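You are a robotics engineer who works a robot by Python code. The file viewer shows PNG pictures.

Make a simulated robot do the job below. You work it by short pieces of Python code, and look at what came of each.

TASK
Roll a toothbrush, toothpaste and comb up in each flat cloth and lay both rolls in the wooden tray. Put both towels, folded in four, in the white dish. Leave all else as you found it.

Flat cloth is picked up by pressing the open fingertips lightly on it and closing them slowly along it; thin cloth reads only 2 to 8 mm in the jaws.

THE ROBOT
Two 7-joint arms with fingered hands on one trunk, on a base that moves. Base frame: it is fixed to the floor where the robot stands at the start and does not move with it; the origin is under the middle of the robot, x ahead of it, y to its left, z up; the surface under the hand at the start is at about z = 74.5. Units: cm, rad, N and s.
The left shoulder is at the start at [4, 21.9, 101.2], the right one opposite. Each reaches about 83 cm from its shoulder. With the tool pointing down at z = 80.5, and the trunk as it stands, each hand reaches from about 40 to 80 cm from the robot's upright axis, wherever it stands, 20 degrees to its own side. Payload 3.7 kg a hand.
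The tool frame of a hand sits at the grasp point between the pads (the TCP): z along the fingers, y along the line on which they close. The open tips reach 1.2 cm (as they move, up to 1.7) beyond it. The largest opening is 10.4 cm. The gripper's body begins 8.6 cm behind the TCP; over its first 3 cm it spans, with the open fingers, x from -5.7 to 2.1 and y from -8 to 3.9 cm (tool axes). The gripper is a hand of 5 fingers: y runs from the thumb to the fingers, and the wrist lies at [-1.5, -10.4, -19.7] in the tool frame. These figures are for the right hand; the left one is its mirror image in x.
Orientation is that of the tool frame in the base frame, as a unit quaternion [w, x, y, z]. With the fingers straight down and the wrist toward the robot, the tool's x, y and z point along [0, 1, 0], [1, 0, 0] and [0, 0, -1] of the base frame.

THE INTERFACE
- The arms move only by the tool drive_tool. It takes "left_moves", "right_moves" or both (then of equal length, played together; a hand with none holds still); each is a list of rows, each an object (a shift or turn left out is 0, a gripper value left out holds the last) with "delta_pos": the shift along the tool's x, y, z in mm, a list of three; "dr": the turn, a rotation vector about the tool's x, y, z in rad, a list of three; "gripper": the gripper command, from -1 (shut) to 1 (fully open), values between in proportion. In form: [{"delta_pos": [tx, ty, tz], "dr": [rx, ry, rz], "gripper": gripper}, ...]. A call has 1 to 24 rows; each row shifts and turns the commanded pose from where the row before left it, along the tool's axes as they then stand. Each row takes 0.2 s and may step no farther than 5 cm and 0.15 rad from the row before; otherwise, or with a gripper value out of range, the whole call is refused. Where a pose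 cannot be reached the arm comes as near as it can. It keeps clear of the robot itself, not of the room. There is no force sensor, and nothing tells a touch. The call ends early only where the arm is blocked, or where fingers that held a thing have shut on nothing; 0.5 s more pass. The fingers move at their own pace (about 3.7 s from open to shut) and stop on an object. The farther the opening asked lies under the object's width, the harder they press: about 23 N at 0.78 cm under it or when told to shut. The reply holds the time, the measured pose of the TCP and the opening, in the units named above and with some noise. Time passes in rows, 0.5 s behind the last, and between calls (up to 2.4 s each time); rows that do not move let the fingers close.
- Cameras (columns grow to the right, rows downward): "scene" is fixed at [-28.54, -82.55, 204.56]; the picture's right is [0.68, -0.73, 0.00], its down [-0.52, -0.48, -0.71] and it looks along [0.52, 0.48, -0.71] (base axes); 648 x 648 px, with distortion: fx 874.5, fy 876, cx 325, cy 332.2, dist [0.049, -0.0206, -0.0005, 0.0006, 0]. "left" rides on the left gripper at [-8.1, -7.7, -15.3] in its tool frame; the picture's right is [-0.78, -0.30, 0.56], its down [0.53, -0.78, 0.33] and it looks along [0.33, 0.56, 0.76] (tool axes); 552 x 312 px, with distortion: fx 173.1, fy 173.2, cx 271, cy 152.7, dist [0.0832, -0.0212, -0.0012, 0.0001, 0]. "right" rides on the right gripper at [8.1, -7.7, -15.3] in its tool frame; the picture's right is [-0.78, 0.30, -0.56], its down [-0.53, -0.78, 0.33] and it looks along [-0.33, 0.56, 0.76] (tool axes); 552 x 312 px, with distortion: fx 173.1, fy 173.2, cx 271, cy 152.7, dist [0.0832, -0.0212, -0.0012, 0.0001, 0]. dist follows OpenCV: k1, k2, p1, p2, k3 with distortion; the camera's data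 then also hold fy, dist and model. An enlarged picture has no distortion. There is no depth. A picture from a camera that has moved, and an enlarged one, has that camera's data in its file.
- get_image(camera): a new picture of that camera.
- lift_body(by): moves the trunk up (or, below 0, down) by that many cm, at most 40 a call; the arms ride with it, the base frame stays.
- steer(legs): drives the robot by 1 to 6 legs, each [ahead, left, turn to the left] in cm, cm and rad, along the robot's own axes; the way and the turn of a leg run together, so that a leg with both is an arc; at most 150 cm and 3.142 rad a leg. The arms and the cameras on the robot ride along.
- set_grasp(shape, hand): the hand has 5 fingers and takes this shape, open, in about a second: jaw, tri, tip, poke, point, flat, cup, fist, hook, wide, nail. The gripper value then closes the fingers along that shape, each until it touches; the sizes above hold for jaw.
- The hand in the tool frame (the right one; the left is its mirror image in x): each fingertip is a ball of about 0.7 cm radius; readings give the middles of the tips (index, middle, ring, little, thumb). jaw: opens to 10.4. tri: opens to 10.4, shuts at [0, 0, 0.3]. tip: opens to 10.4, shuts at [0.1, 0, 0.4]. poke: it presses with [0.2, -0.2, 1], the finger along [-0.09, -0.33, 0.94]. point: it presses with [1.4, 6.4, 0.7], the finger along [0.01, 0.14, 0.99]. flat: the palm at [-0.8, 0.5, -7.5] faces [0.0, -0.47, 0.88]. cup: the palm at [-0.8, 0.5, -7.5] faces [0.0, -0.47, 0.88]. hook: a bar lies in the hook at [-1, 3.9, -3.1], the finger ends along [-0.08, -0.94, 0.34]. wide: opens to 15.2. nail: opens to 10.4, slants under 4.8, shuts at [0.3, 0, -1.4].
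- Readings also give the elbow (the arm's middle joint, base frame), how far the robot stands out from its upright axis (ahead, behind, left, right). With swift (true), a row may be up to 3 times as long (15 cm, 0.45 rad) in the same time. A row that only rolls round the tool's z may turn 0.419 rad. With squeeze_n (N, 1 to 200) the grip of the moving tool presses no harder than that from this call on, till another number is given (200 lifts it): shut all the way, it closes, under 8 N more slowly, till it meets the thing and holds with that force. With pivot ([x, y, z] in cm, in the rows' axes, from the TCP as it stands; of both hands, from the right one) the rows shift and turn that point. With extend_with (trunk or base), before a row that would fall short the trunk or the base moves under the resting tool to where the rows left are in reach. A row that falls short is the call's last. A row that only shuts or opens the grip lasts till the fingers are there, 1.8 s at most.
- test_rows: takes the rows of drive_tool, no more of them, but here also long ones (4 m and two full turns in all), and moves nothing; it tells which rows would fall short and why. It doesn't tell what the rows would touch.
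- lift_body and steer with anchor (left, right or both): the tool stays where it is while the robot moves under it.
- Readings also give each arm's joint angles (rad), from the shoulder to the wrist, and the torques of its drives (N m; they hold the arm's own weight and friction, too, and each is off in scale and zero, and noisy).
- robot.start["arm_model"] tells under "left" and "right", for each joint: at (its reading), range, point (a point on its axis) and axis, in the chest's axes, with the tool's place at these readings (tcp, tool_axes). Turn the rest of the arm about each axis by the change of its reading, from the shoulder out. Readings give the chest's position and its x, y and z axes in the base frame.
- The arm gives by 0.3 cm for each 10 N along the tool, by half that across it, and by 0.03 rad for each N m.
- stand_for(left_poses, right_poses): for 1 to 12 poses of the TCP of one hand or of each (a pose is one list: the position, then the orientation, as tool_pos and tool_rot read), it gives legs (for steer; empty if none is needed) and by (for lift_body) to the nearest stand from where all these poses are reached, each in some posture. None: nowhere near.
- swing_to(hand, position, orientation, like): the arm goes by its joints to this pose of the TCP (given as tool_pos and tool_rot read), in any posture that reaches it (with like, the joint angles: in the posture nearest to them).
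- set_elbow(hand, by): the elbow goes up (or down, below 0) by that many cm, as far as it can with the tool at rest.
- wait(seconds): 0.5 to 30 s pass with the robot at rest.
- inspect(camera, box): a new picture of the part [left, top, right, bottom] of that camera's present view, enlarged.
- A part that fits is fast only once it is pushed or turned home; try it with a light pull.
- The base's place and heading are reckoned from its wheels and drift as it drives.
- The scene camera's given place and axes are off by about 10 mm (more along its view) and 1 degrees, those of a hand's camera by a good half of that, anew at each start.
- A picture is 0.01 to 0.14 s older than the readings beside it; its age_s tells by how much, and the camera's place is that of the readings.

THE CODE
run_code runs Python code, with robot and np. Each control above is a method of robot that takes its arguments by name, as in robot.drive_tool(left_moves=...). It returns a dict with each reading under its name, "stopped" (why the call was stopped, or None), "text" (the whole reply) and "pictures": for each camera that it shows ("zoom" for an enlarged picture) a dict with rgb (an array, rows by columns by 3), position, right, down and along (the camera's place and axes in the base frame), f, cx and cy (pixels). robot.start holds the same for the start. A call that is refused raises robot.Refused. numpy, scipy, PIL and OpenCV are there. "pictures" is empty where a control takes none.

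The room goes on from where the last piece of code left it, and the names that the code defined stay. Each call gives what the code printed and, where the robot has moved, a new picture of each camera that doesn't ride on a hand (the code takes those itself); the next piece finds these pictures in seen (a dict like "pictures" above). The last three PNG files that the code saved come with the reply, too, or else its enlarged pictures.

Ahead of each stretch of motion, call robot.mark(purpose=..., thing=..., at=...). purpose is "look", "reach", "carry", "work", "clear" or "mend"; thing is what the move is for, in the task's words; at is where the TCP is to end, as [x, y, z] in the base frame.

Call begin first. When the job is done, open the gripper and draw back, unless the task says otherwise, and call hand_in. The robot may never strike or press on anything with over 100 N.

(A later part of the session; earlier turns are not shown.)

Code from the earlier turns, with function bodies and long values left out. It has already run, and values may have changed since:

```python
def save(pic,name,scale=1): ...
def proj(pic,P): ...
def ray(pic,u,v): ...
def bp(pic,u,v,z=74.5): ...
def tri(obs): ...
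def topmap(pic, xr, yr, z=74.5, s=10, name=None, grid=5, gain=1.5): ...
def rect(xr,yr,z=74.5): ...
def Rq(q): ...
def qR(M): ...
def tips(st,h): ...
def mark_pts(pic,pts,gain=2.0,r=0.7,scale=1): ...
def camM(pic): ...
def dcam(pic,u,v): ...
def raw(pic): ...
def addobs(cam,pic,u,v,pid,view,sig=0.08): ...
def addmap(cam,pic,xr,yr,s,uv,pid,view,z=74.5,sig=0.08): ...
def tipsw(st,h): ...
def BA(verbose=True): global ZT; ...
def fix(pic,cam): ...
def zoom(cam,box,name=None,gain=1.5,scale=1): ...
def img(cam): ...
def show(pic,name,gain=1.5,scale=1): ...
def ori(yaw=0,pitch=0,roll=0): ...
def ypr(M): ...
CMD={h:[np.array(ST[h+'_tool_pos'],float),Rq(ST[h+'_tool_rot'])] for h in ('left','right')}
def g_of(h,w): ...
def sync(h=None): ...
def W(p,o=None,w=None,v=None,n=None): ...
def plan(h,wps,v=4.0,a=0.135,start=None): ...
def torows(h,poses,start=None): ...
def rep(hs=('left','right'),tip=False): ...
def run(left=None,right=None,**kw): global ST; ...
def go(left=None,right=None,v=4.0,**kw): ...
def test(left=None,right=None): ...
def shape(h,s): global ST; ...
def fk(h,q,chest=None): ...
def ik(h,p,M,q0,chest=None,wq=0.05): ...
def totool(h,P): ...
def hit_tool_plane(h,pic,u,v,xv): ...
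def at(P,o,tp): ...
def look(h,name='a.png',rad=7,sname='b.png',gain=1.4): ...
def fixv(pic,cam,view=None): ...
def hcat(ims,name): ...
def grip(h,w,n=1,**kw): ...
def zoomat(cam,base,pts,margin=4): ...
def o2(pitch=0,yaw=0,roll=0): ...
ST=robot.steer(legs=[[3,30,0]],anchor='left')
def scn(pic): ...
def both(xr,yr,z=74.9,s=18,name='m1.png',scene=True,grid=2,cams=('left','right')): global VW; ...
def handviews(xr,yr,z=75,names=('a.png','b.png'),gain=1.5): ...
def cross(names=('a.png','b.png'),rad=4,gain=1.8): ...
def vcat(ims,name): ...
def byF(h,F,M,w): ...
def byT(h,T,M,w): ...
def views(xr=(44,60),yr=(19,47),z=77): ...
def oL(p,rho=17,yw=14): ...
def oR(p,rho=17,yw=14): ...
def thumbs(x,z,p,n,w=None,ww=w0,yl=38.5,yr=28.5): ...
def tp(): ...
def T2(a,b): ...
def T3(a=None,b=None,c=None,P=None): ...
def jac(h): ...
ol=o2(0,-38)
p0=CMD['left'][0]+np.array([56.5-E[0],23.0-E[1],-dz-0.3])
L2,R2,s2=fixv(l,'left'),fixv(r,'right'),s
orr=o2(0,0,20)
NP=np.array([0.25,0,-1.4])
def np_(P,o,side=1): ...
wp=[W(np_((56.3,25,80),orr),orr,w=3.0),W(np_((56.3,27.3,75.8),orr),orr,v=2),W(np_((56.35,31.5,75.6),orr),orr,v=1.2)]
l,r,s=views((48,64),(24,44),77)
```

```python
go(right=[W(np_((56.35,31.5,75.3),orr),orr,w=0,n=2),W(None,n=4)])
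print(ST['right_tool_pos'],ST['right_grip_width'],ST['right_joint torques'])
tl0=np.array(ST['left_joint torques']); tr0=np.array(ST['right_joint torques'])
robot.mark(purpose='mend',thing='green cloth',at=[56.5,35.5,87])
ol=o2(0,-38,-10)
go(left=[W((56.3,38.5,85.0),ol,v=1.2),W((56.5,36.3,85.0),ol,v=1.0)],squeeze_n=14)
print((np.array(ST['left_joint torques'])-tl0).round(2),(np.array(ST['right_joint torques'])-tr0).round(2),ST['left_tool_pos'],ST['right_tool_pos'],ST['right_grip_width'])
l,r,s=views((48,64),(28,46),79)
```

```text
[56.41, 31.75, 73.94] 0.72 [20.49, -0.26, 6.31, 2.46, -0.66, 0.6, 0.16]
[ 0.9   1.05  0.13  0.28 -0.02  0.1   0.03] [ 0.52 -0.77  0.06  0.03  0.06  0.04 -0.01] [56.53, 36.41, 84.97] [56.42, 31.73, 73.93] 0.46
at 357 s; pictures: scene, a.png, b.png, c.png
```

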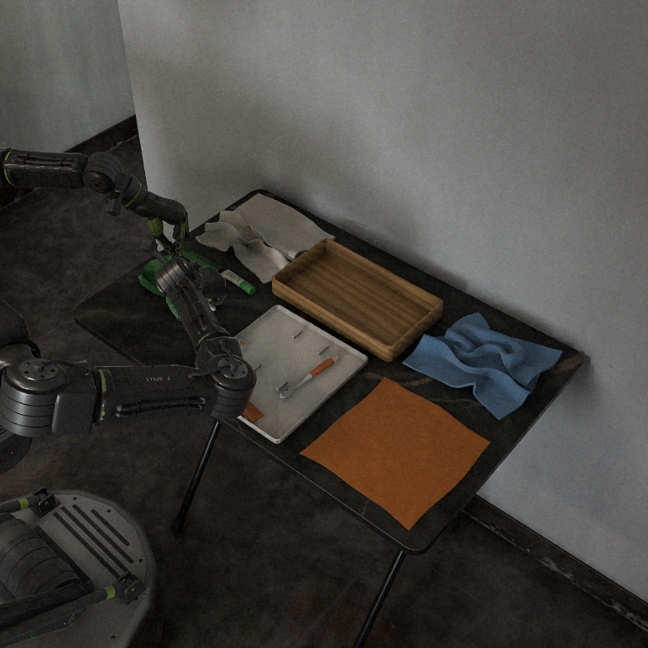

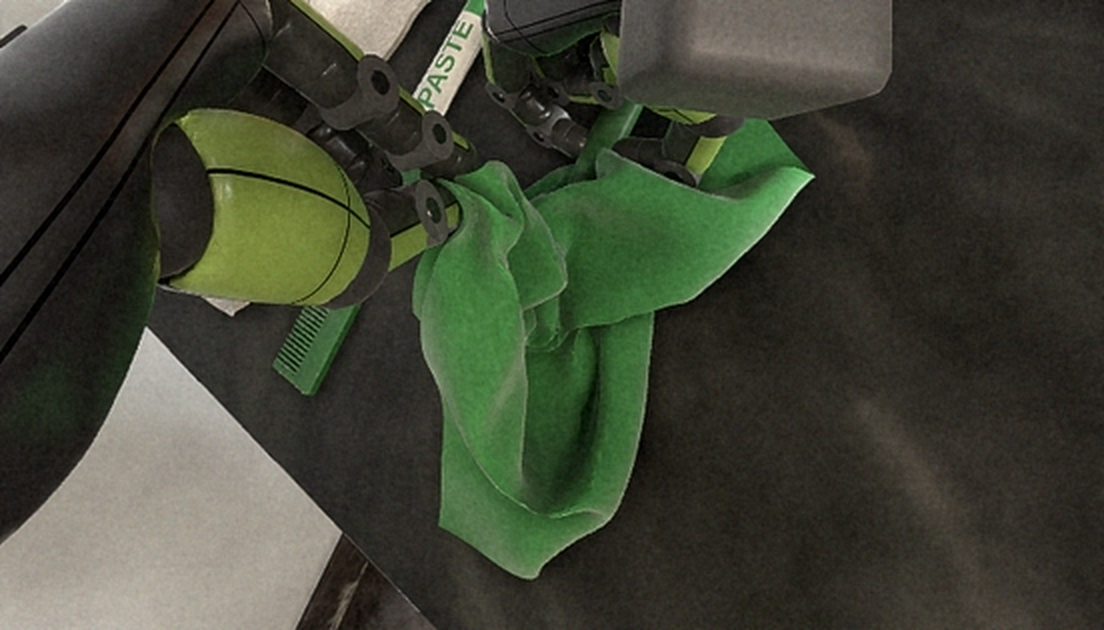

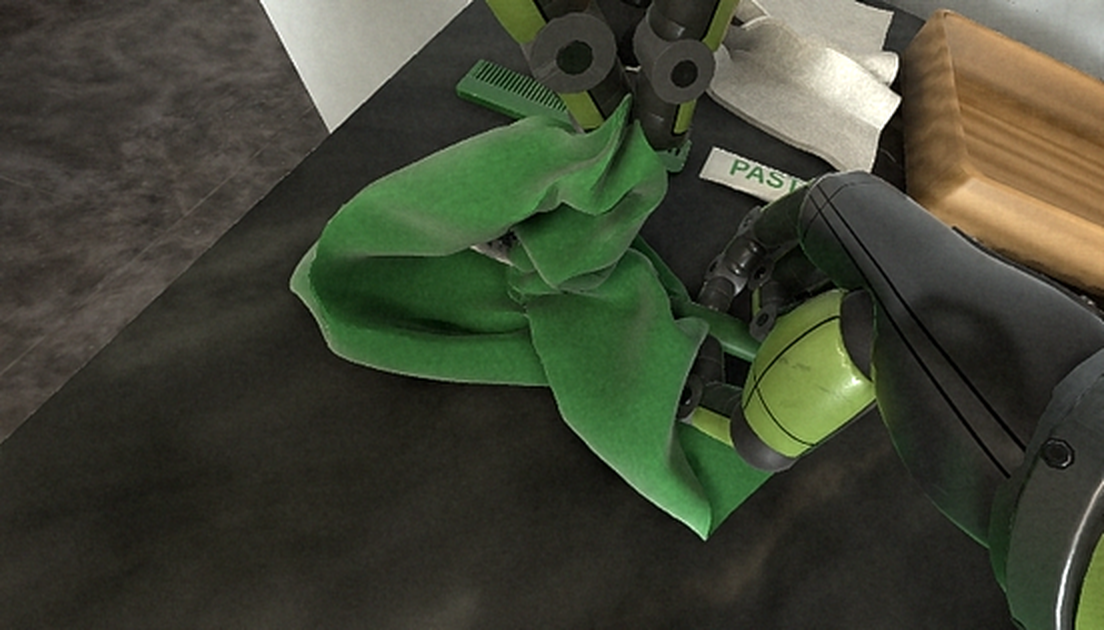

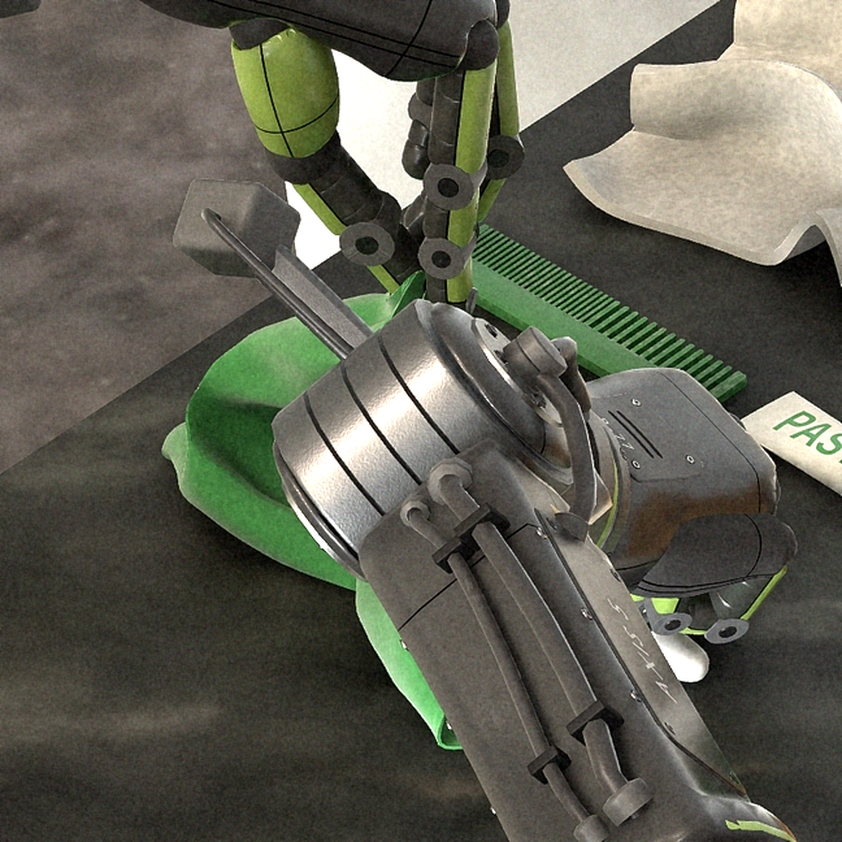

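```python
tl0=np.array(ST['left_joint torques']); 
pr=np_((56.35,31.5,74.9),orr)
for p in [(56.5,35.8,87),(56.5,35.3,88.3),(56.5,34.9,89.5)]:
    ok=go(left=[W(p,ol,n=2)],right=[W(pr,orr,n=2)],squeeze_n=18)
    dl=np.array(ST['left_joint torques'])-tl0
    print(p,ok,dl.round(2),(np.array(ST['right_joint torques'])-tr0).round(2),ST['left_tool_pos'],ST['right_tool_pos'],ST['right_grip_width'])
    if not ok or dl[0]>6: break
l,r,s=views((48,64),(28,46),80)
```

```text
(56.5, 35.8, 87) True [-0.15 -0.9  -0.07  0.14  0.07  0.02  0.  ] [-2.97  0.62 -2.13 -1.06  0.28 -0.88 -0.09] [56.52, 35.75, 86.97] [56.44, 31.78, 73.87] 0.48
(56.5, 35.3, 88.3) True [ 0.28 -1.31  0.39 -0.39  0.12  0.06 -0.02] [-3.02  0.64 -2.14 -0.93  0.31 -0.88 -0.1 ] [56.59, 35.28, 88.28] [56.45, 31.78, 73.87] 0.48
(56.5, 34.9, 89.5) True [ 0.29 -1.42  0.46 -0.3   0.13  0.15  0.03] [-3.02  0.76 -1.97 -0.94  0.33 -0.81 -0.08] [56.58, 34.92, 89.41] [56.45, 31.78, 73.87] 0.49
at 365 s; pictures: scene, a.png, b.png, c.png
```

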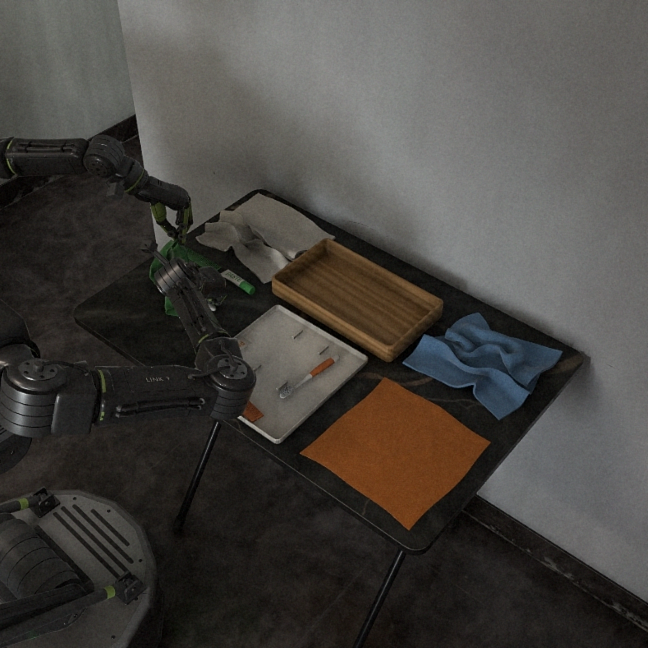

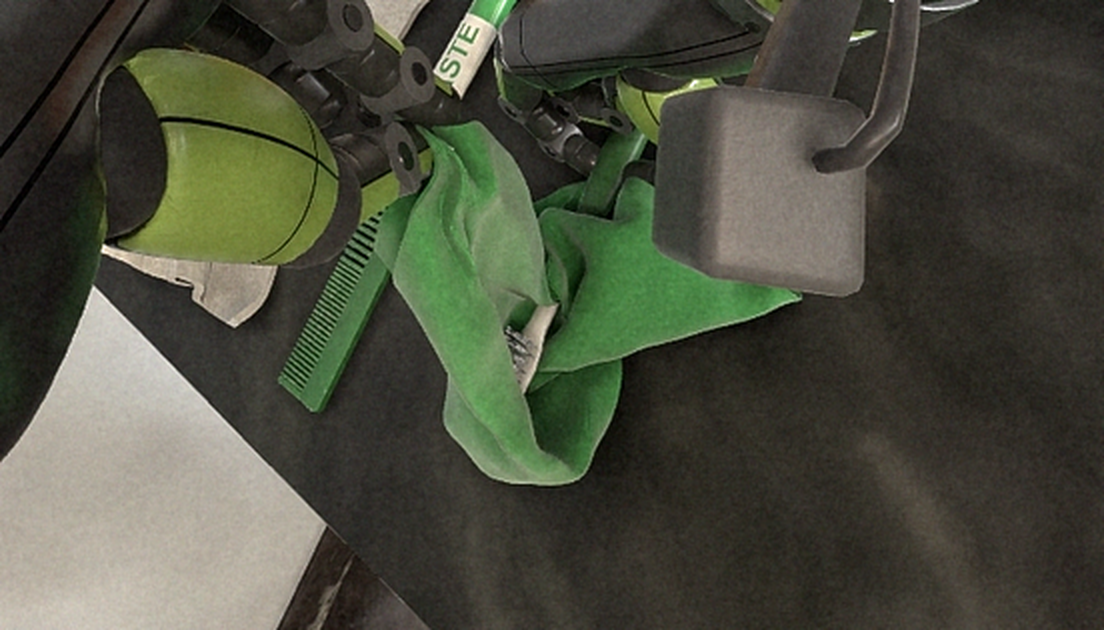

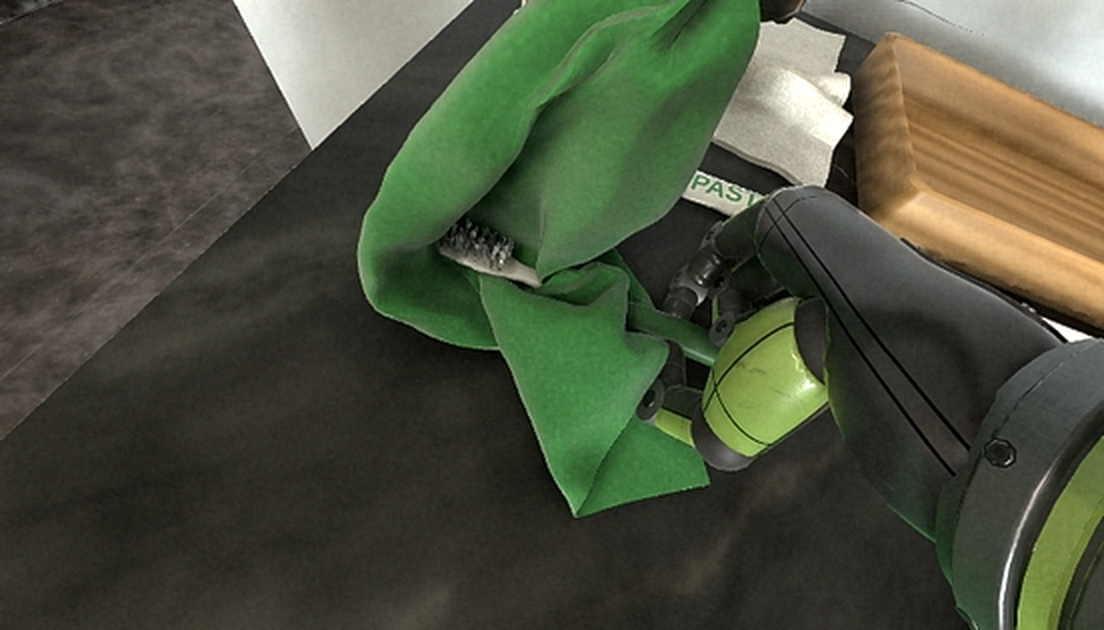

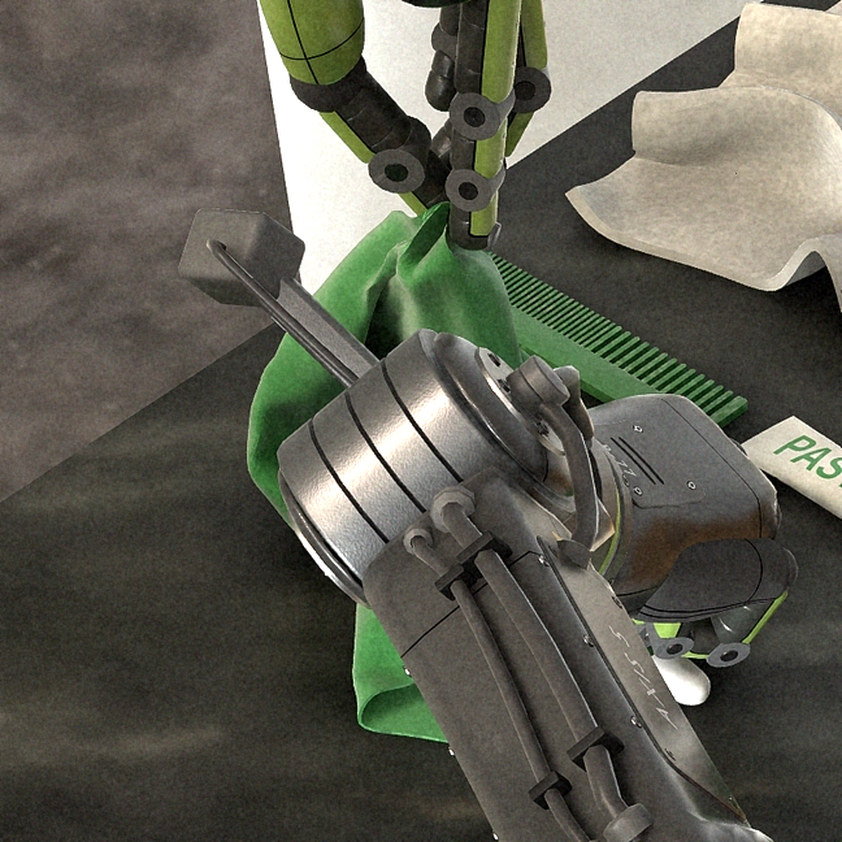

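```python
for p in [(57,34.2,92),(57.3,33.6,94.5)]:
    ok=go(left=[W(p,ol,n=3)],squeeze_n=14)
    dl=np.array(ST['left_joint torques'])-tl0
    print(p,ok,dl.round(2),(np.array(ST['right_joint torques'])-tr0).round(2),ST['left_tool_pos'],ST['right_tool_pos'],ST['right_grip_width'])
    if not ok or dl[0]>2.5: break
l,r,s=views((50,62),(28,44),78)
```

```text
(57, 34.2, 92) True [-0.14 -1.02  0.19 -0.57  0.02  0.11  0.  ] [-2.87  0.65 -2.02 -0.76  0.34 -0.81 -0.06] [57.02, 34.2, 91.95] [56.47, 31.77, 73.85] 0.49
(57.3, 33.6, 94.5) True [ 0.62 -1.43  0.22 -0.85  0.06  0.04  0.  ] [-2.87  0.16 -2.01 -0.99  0.4  -0.85 -0.1 ] [57.29, 33.5, 94.44] [56.47, 31.76, 73.85] 0.49
at 371 s; pictures: scene, a.png, b.png, c.png
```

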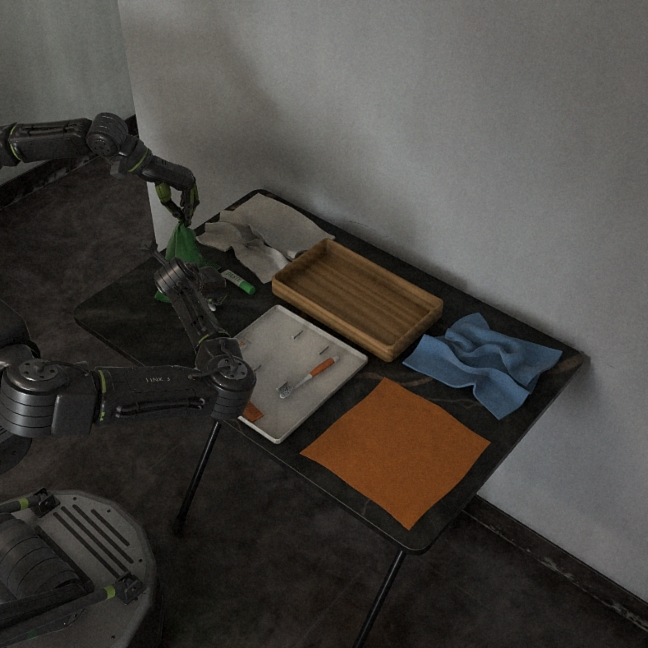

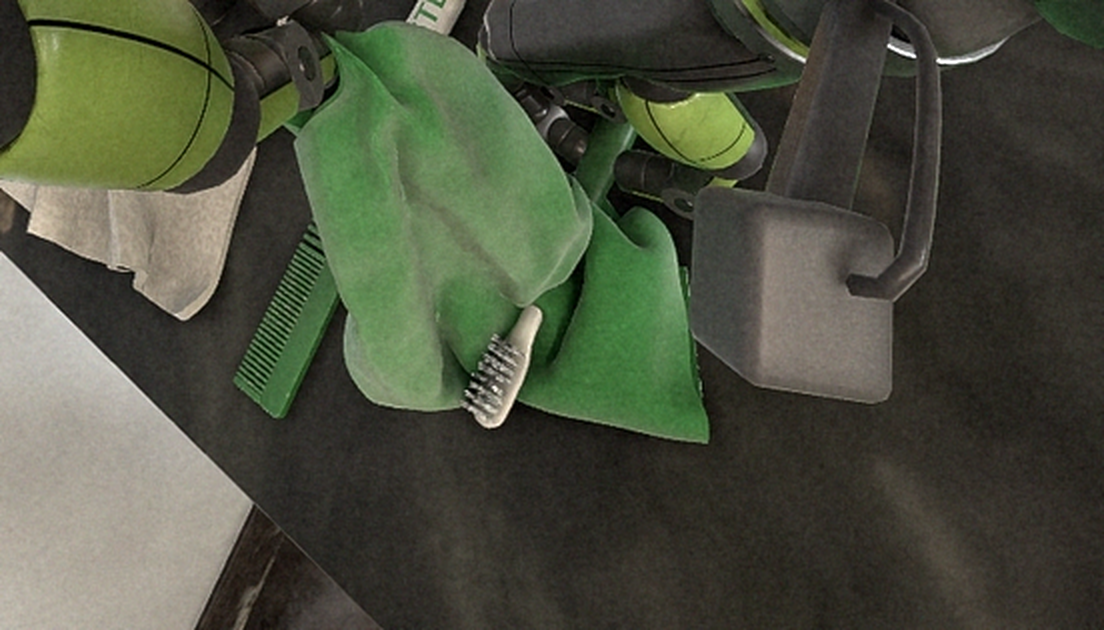

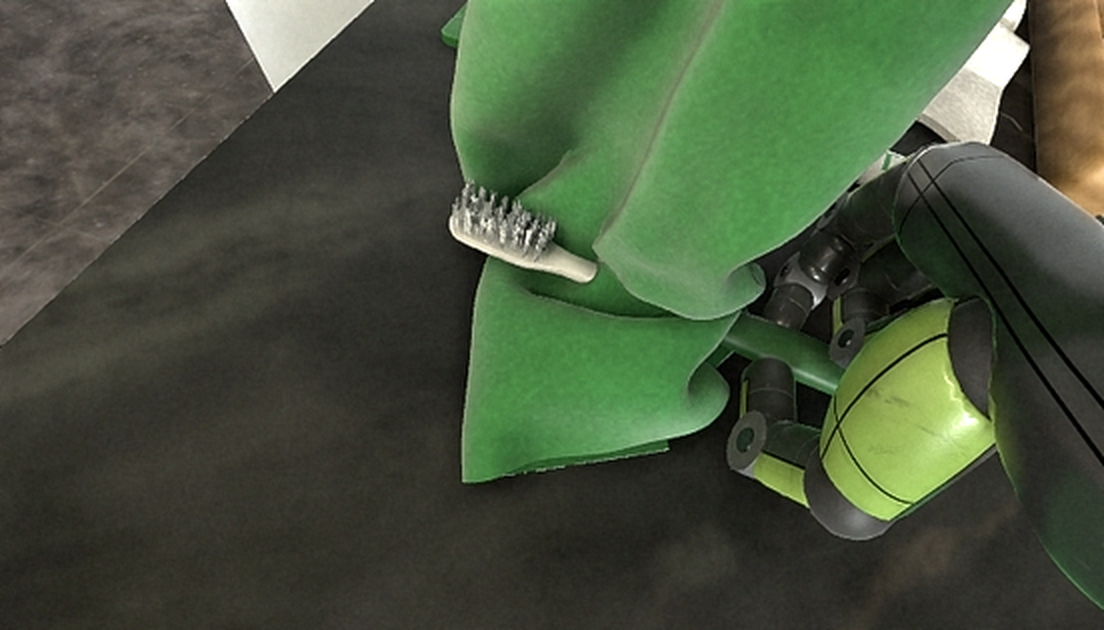

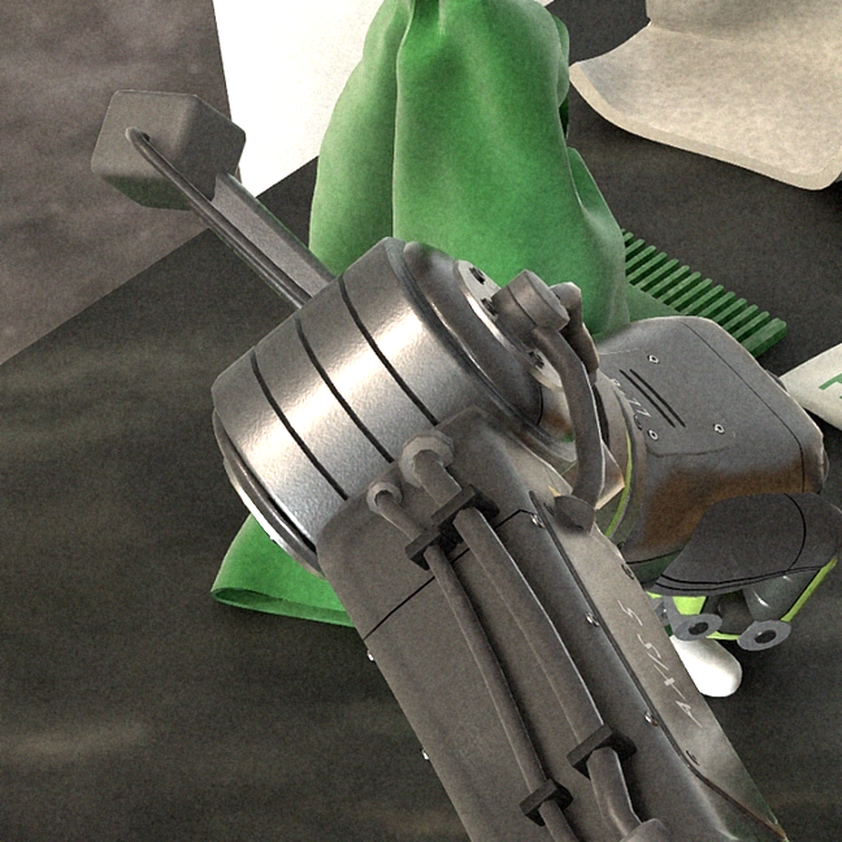

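```python
for p in [(57.3,33.6,98),(57.3,33.8,101.5),(57.3,34,105)]:
    ok=go(left=[W(p,ol,n=4)])
    dl=np.array(ST['left_joint torques'])-tl0
    print(p,ok,dl.round(2),(np.array(ST['right_joint torques'])-tr0).round(2),ST['left_tool_pos'],ST['right_tool_pos'],ST['right_grip_width'])
    if not ok or dl[0]>2.5: break
l,r,s=views((48,64),(26,44),80)
show(scn(zoomat('scene',scn(img('scene')),rect((45,68),(22,46),90))),'c.png',2,1.3)
```

```text
(57.3, 33.6, 98) True [ 0.47 -0.74  0.02 -0.57  0.08  0.13  0.  ] [-2.91  0.39 -1.95 -0.9   0.43 -0.76 -0.08] [57.29, 33.58, 97.94] [56.46, 31.76, 73.85] 0.49
(57.3, 33.8, 101.5) True [ 0.46 -1.74 -0.17 -1.28  0.12  0.03 -0.03] [-2.67  0.99 -1.96 -0.55  0.38 -0.74 -0.05] [57.3, 33.74, 101.42] [56.47, 31.76, 73.85] 0.49
(57.3, 34, 105) True [ 0.96 -1.   -0.24 -0.95  0.17  0.1   0.05] [-2.65  0.62 -1.97 -0.68  0.43 -0.81 -0.07] [57.27, 33.97, 104.91] [56.47, 31.76, 73.85] 0.49
at 381 s; pictures: scene, a.png, b.png, c.png
```

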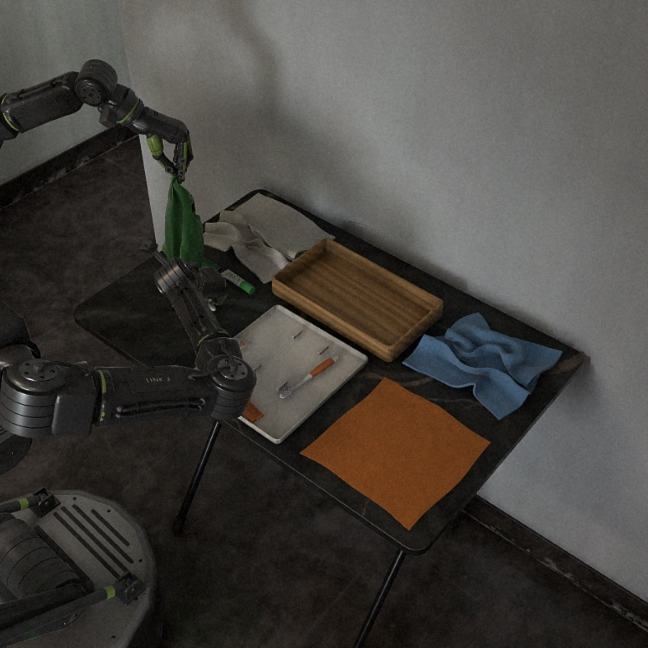

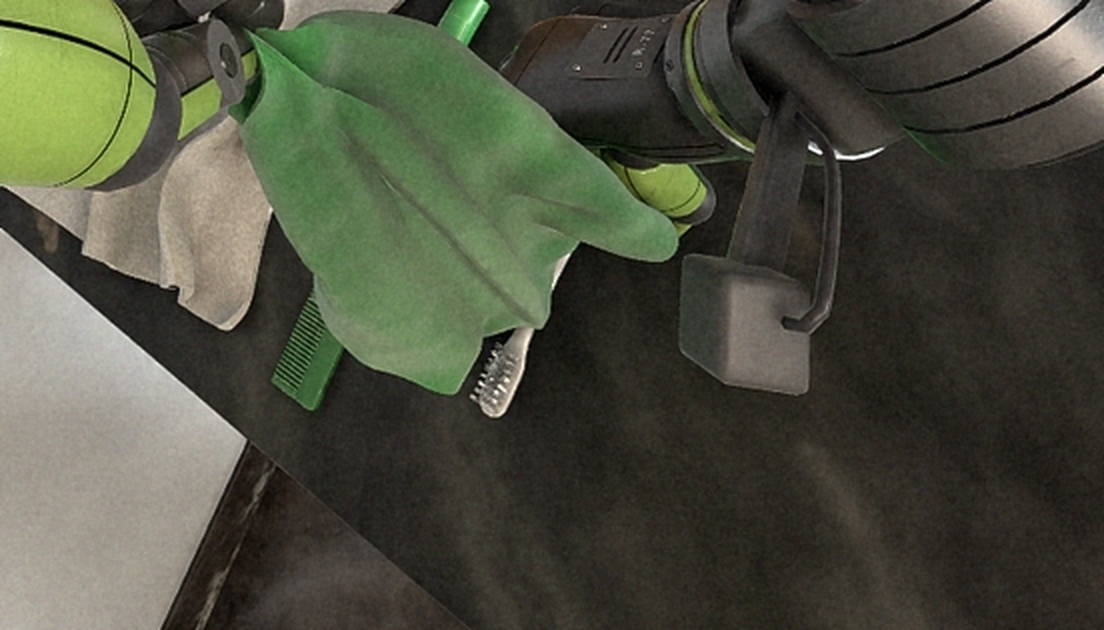

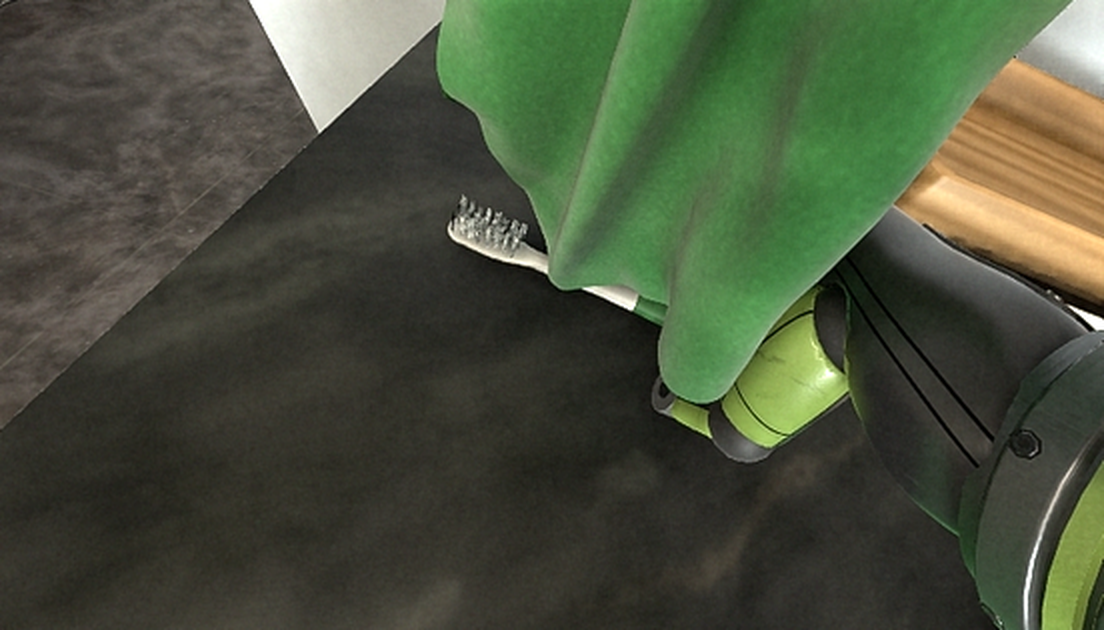

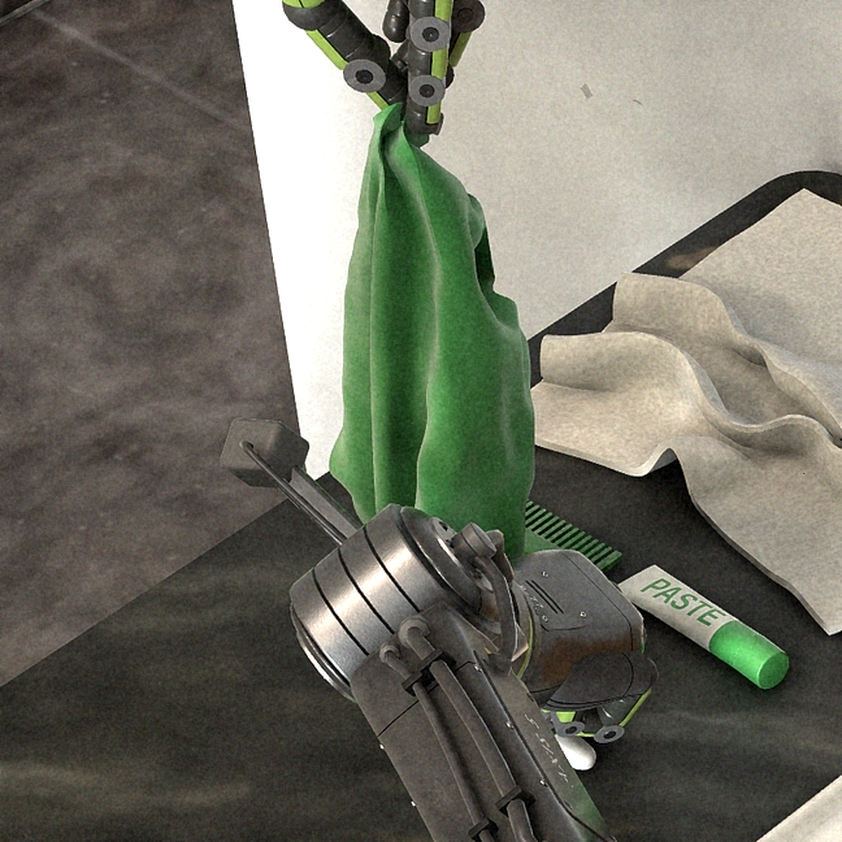

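```python
robot.mark(purpose='mend',thing='green toothbrush',at=[58.3,6,74.4])
ol=o2(0,-30,0)
go(left=[W((55,38,108),ol,v=2)],right=[W(np_((56.35,31.5,75.5),orr),orr,n=1),W(np_((56.6,28,78.0),orr),orr,v=1.5),W(np_((58.2,12,78.6),orr),orr,v=3),W(np_((58.3,6.2,77.2),orr),orr,v=2)])
rep()
both((44,70),(-6,22),z=76.5,s=22,name='a.png',cams=('right',))
show(scn(zoomat('scene',scn(img('scene')),rect((42,68),(25,51),93))),'c.png',2,1.3)
```

```text
left pos [ 55.02  38.06 107.97] ypr [-30.3   0.    0.2] w 0.0 err [ 0.02  0.06 -0.03] elb [32.3, 66.29, 113.9]
   q [1.997, 0.531, -1.333, 1.463, 1.609, -1.471, 0.475] tq [16.07, -0.64, 6.26, -2.16, -0.37, 0.58, -0.08]
right pos [58.34  6.51 75.78] ypr [ 0.1 -0.  20. ] w 0.47 err [ 0.04  0.07 -0.02] elb [23.6, -18.2, 95.71]
   q [1.194, 1.035, -1.318, 1.723, 1.155, -0.827, 0.873] tq [18.34, 3.08, 7.02, 1.77, -0.27, 0.95, 0.21]
t 385.8 stopped None
at 389 s; pictures: scene, a.png, c.png
```

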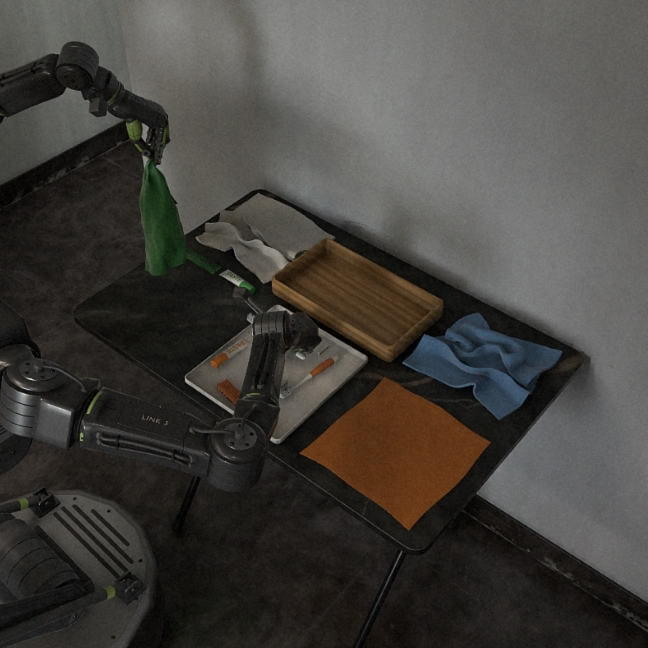

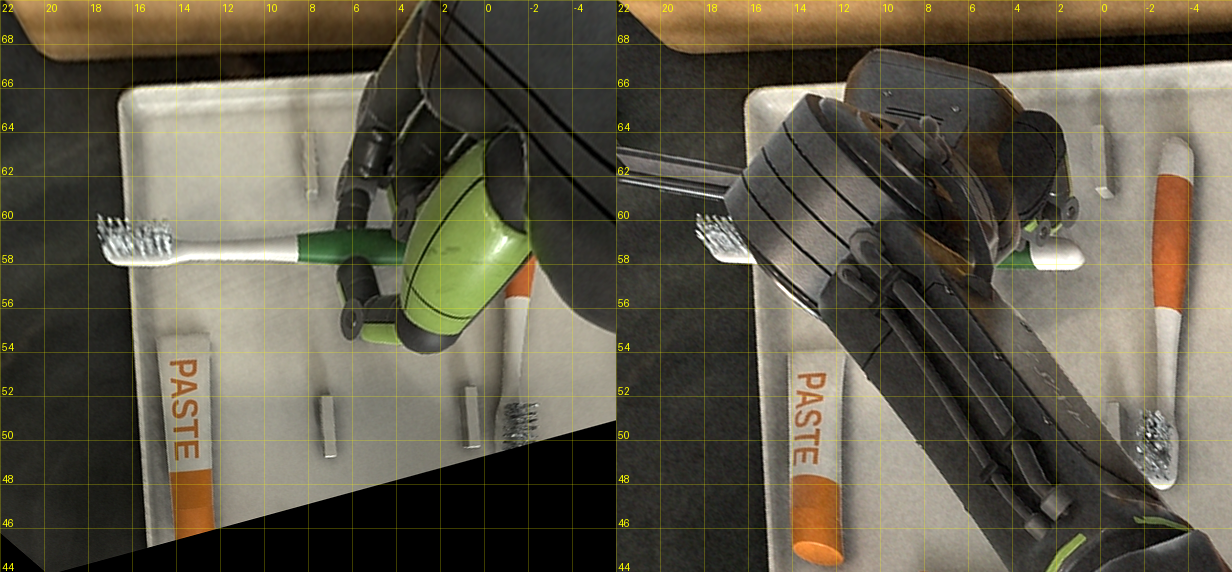

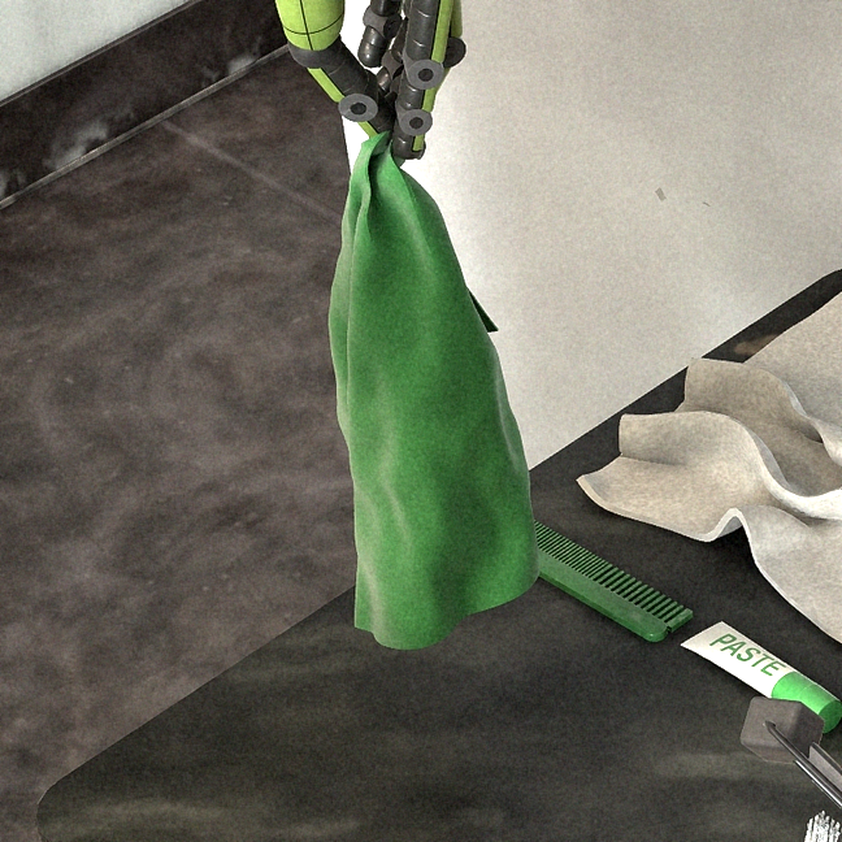

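```python
go(right=[W(np_((58.3,5.3,76.4),orr),orr,v=1),W(np_((58.3,5.3,75.8),orr),orr,v=0.6)],squeeze_n=8)
print(ST['right_tool_pos'],CMD['right'][0],ST['right_joint torques'])
robot.mark(purpose='mend',thing='green cloth',at=[42,33,83])
ol=o2(0,-48,0)
lw=[W((57,36.5,103.5),ol,v=1.5,n=5),W((50,35,93),ol,v=2),W((42,33.5,83),ol,v=2)]
test(left=lw)
go(left=lw,right=[W(None,w=3.0,n=5),W(np_((58.3,5.3,80),orr),orr,v=2),W((54,12,88),o2(0,25),v=2)],squeeze_n=12)
rep()
l,r,s=views((38,66),(20,48),77)
```

```text
[58.25, 5.59, 74.37] [58.3    5.544 74.399] [17.11, 3.24, 6.92, 1.36, -0.25, 1.1, 0.15]
every row is in reach
left fingertips at the last pose, as now bent (base frame): [[42.1, 32.7, 82.5], [42.8, 34.5, 82.7], [44.0, 35.4, 83.0], [45.2, 36.4, 84.2], [42.3, 33.9, 82.9]]
left pos [41.92 33.71 82.93] ypr [-48.1   0.2   0.2] w 0.0 err [-0.08  0.21 -0.07] elb [31.82, 71.41, 101.08]
   q [1.543, 0.723, -1.497, 2.224, 1.164, -1.131, 0.744] tq [14.21, -0.38, 6.61, -1.09, -0.44, 0.44, -0.01]
right pos [53.99 12.02 88.  ] ypr [25.1  0.1  0.1] w 3.09 err [-0.01  0.02  0.  ] elb [27.31, -16.1, 101.1]
   q [1.515, 0.929, -1.295, 1.897, 1.286, -1.243, 0.552] tq [17.95, 0.01, 6.5, 0.24, -0.39, 0.87, 0.17]
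t 394.8 stopped None
at 395 s; pictures: scene, a.png, b.png, c.png
```

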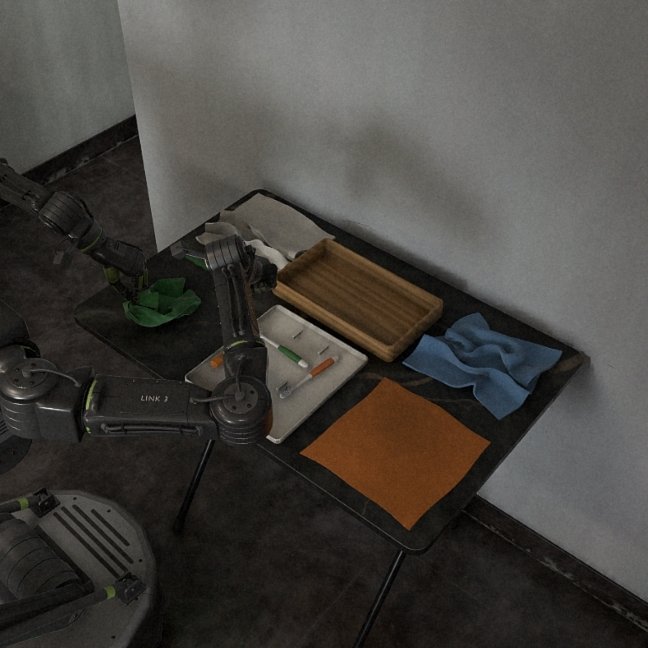

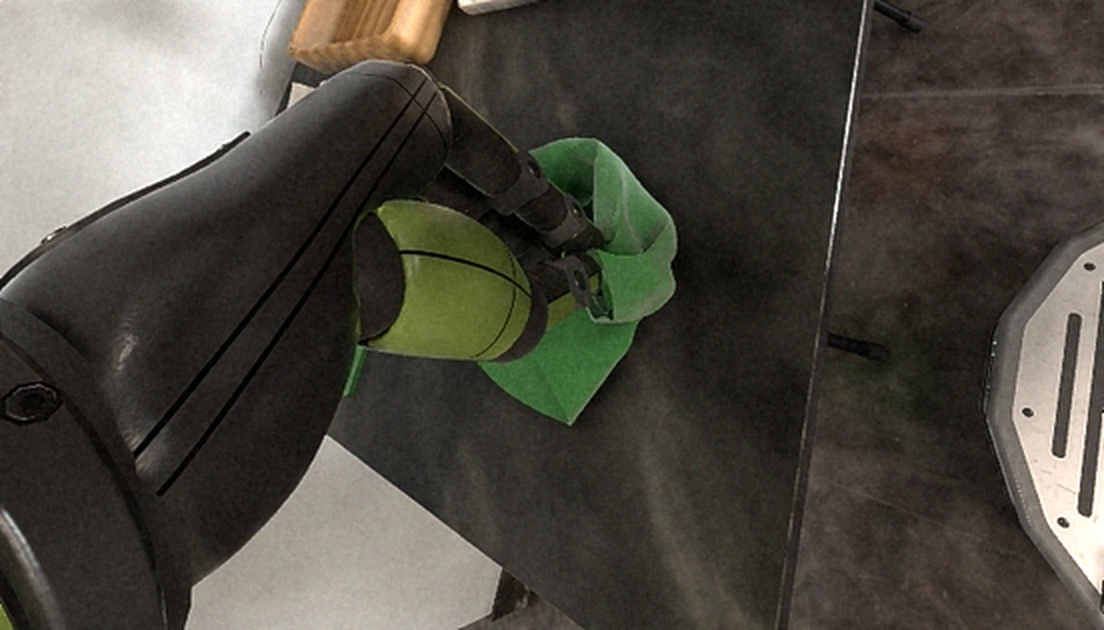

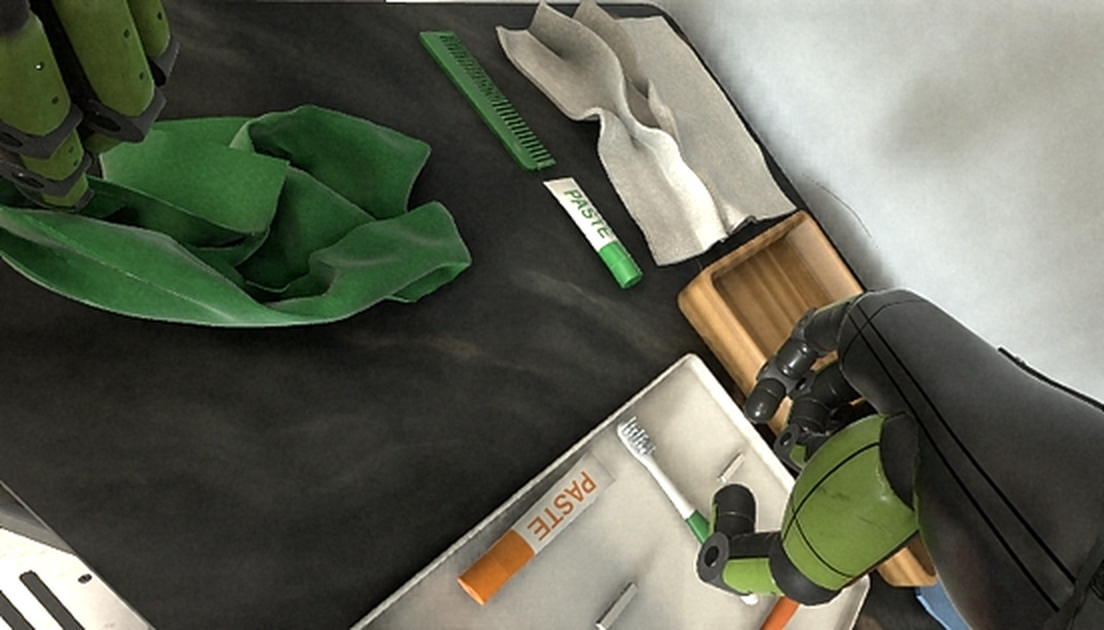

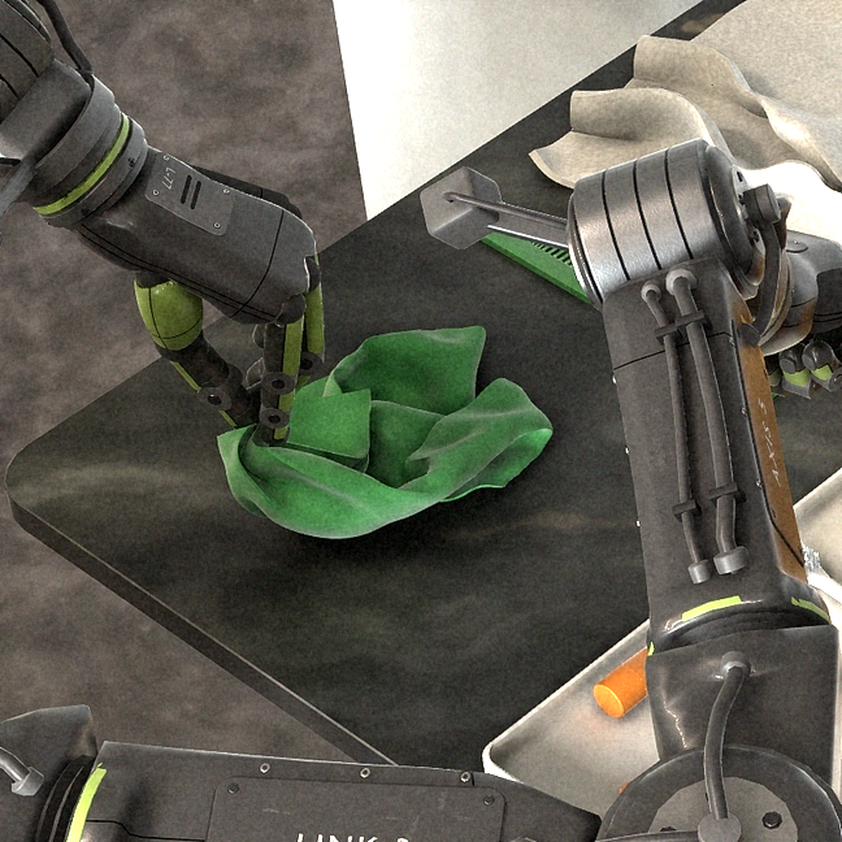

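```python
l,r,s=views((43,59),(28,43),77.5)
show(l,'a.png',1.9,2); show(r,'b.png',2.2,2); show(s,'c.png',2.2,1.3)
L2,R2,s2=fixv(l,'left'),fixv(r,'right'),s
rep(('left',),tip=True)
```

```text
left pos [41.92 33.71 82.93] ypr [-48.1   0.2   0.2] w 0.0 err [-0.08  0.21 -0.07] elb [31.82, 71.41, 101.08]
   q [1.543, 0.723, -1.497, 2.224, 1.164, -1.131, 0.744] tq [14.21, -0.38, 6.61, -1.09, -0.44, 0.44, -0.01]
   tips [[-0.33, 0.99, 0.59], [1.08, -0.29, 0.34], [2.69, -0.08, -0.04], [4.34, 0.13, -1.23], [0.07, -0.24, 0.05]]
t 394.8 stopped None
at 395 s; pictures: a.png, b.png, c.png
```

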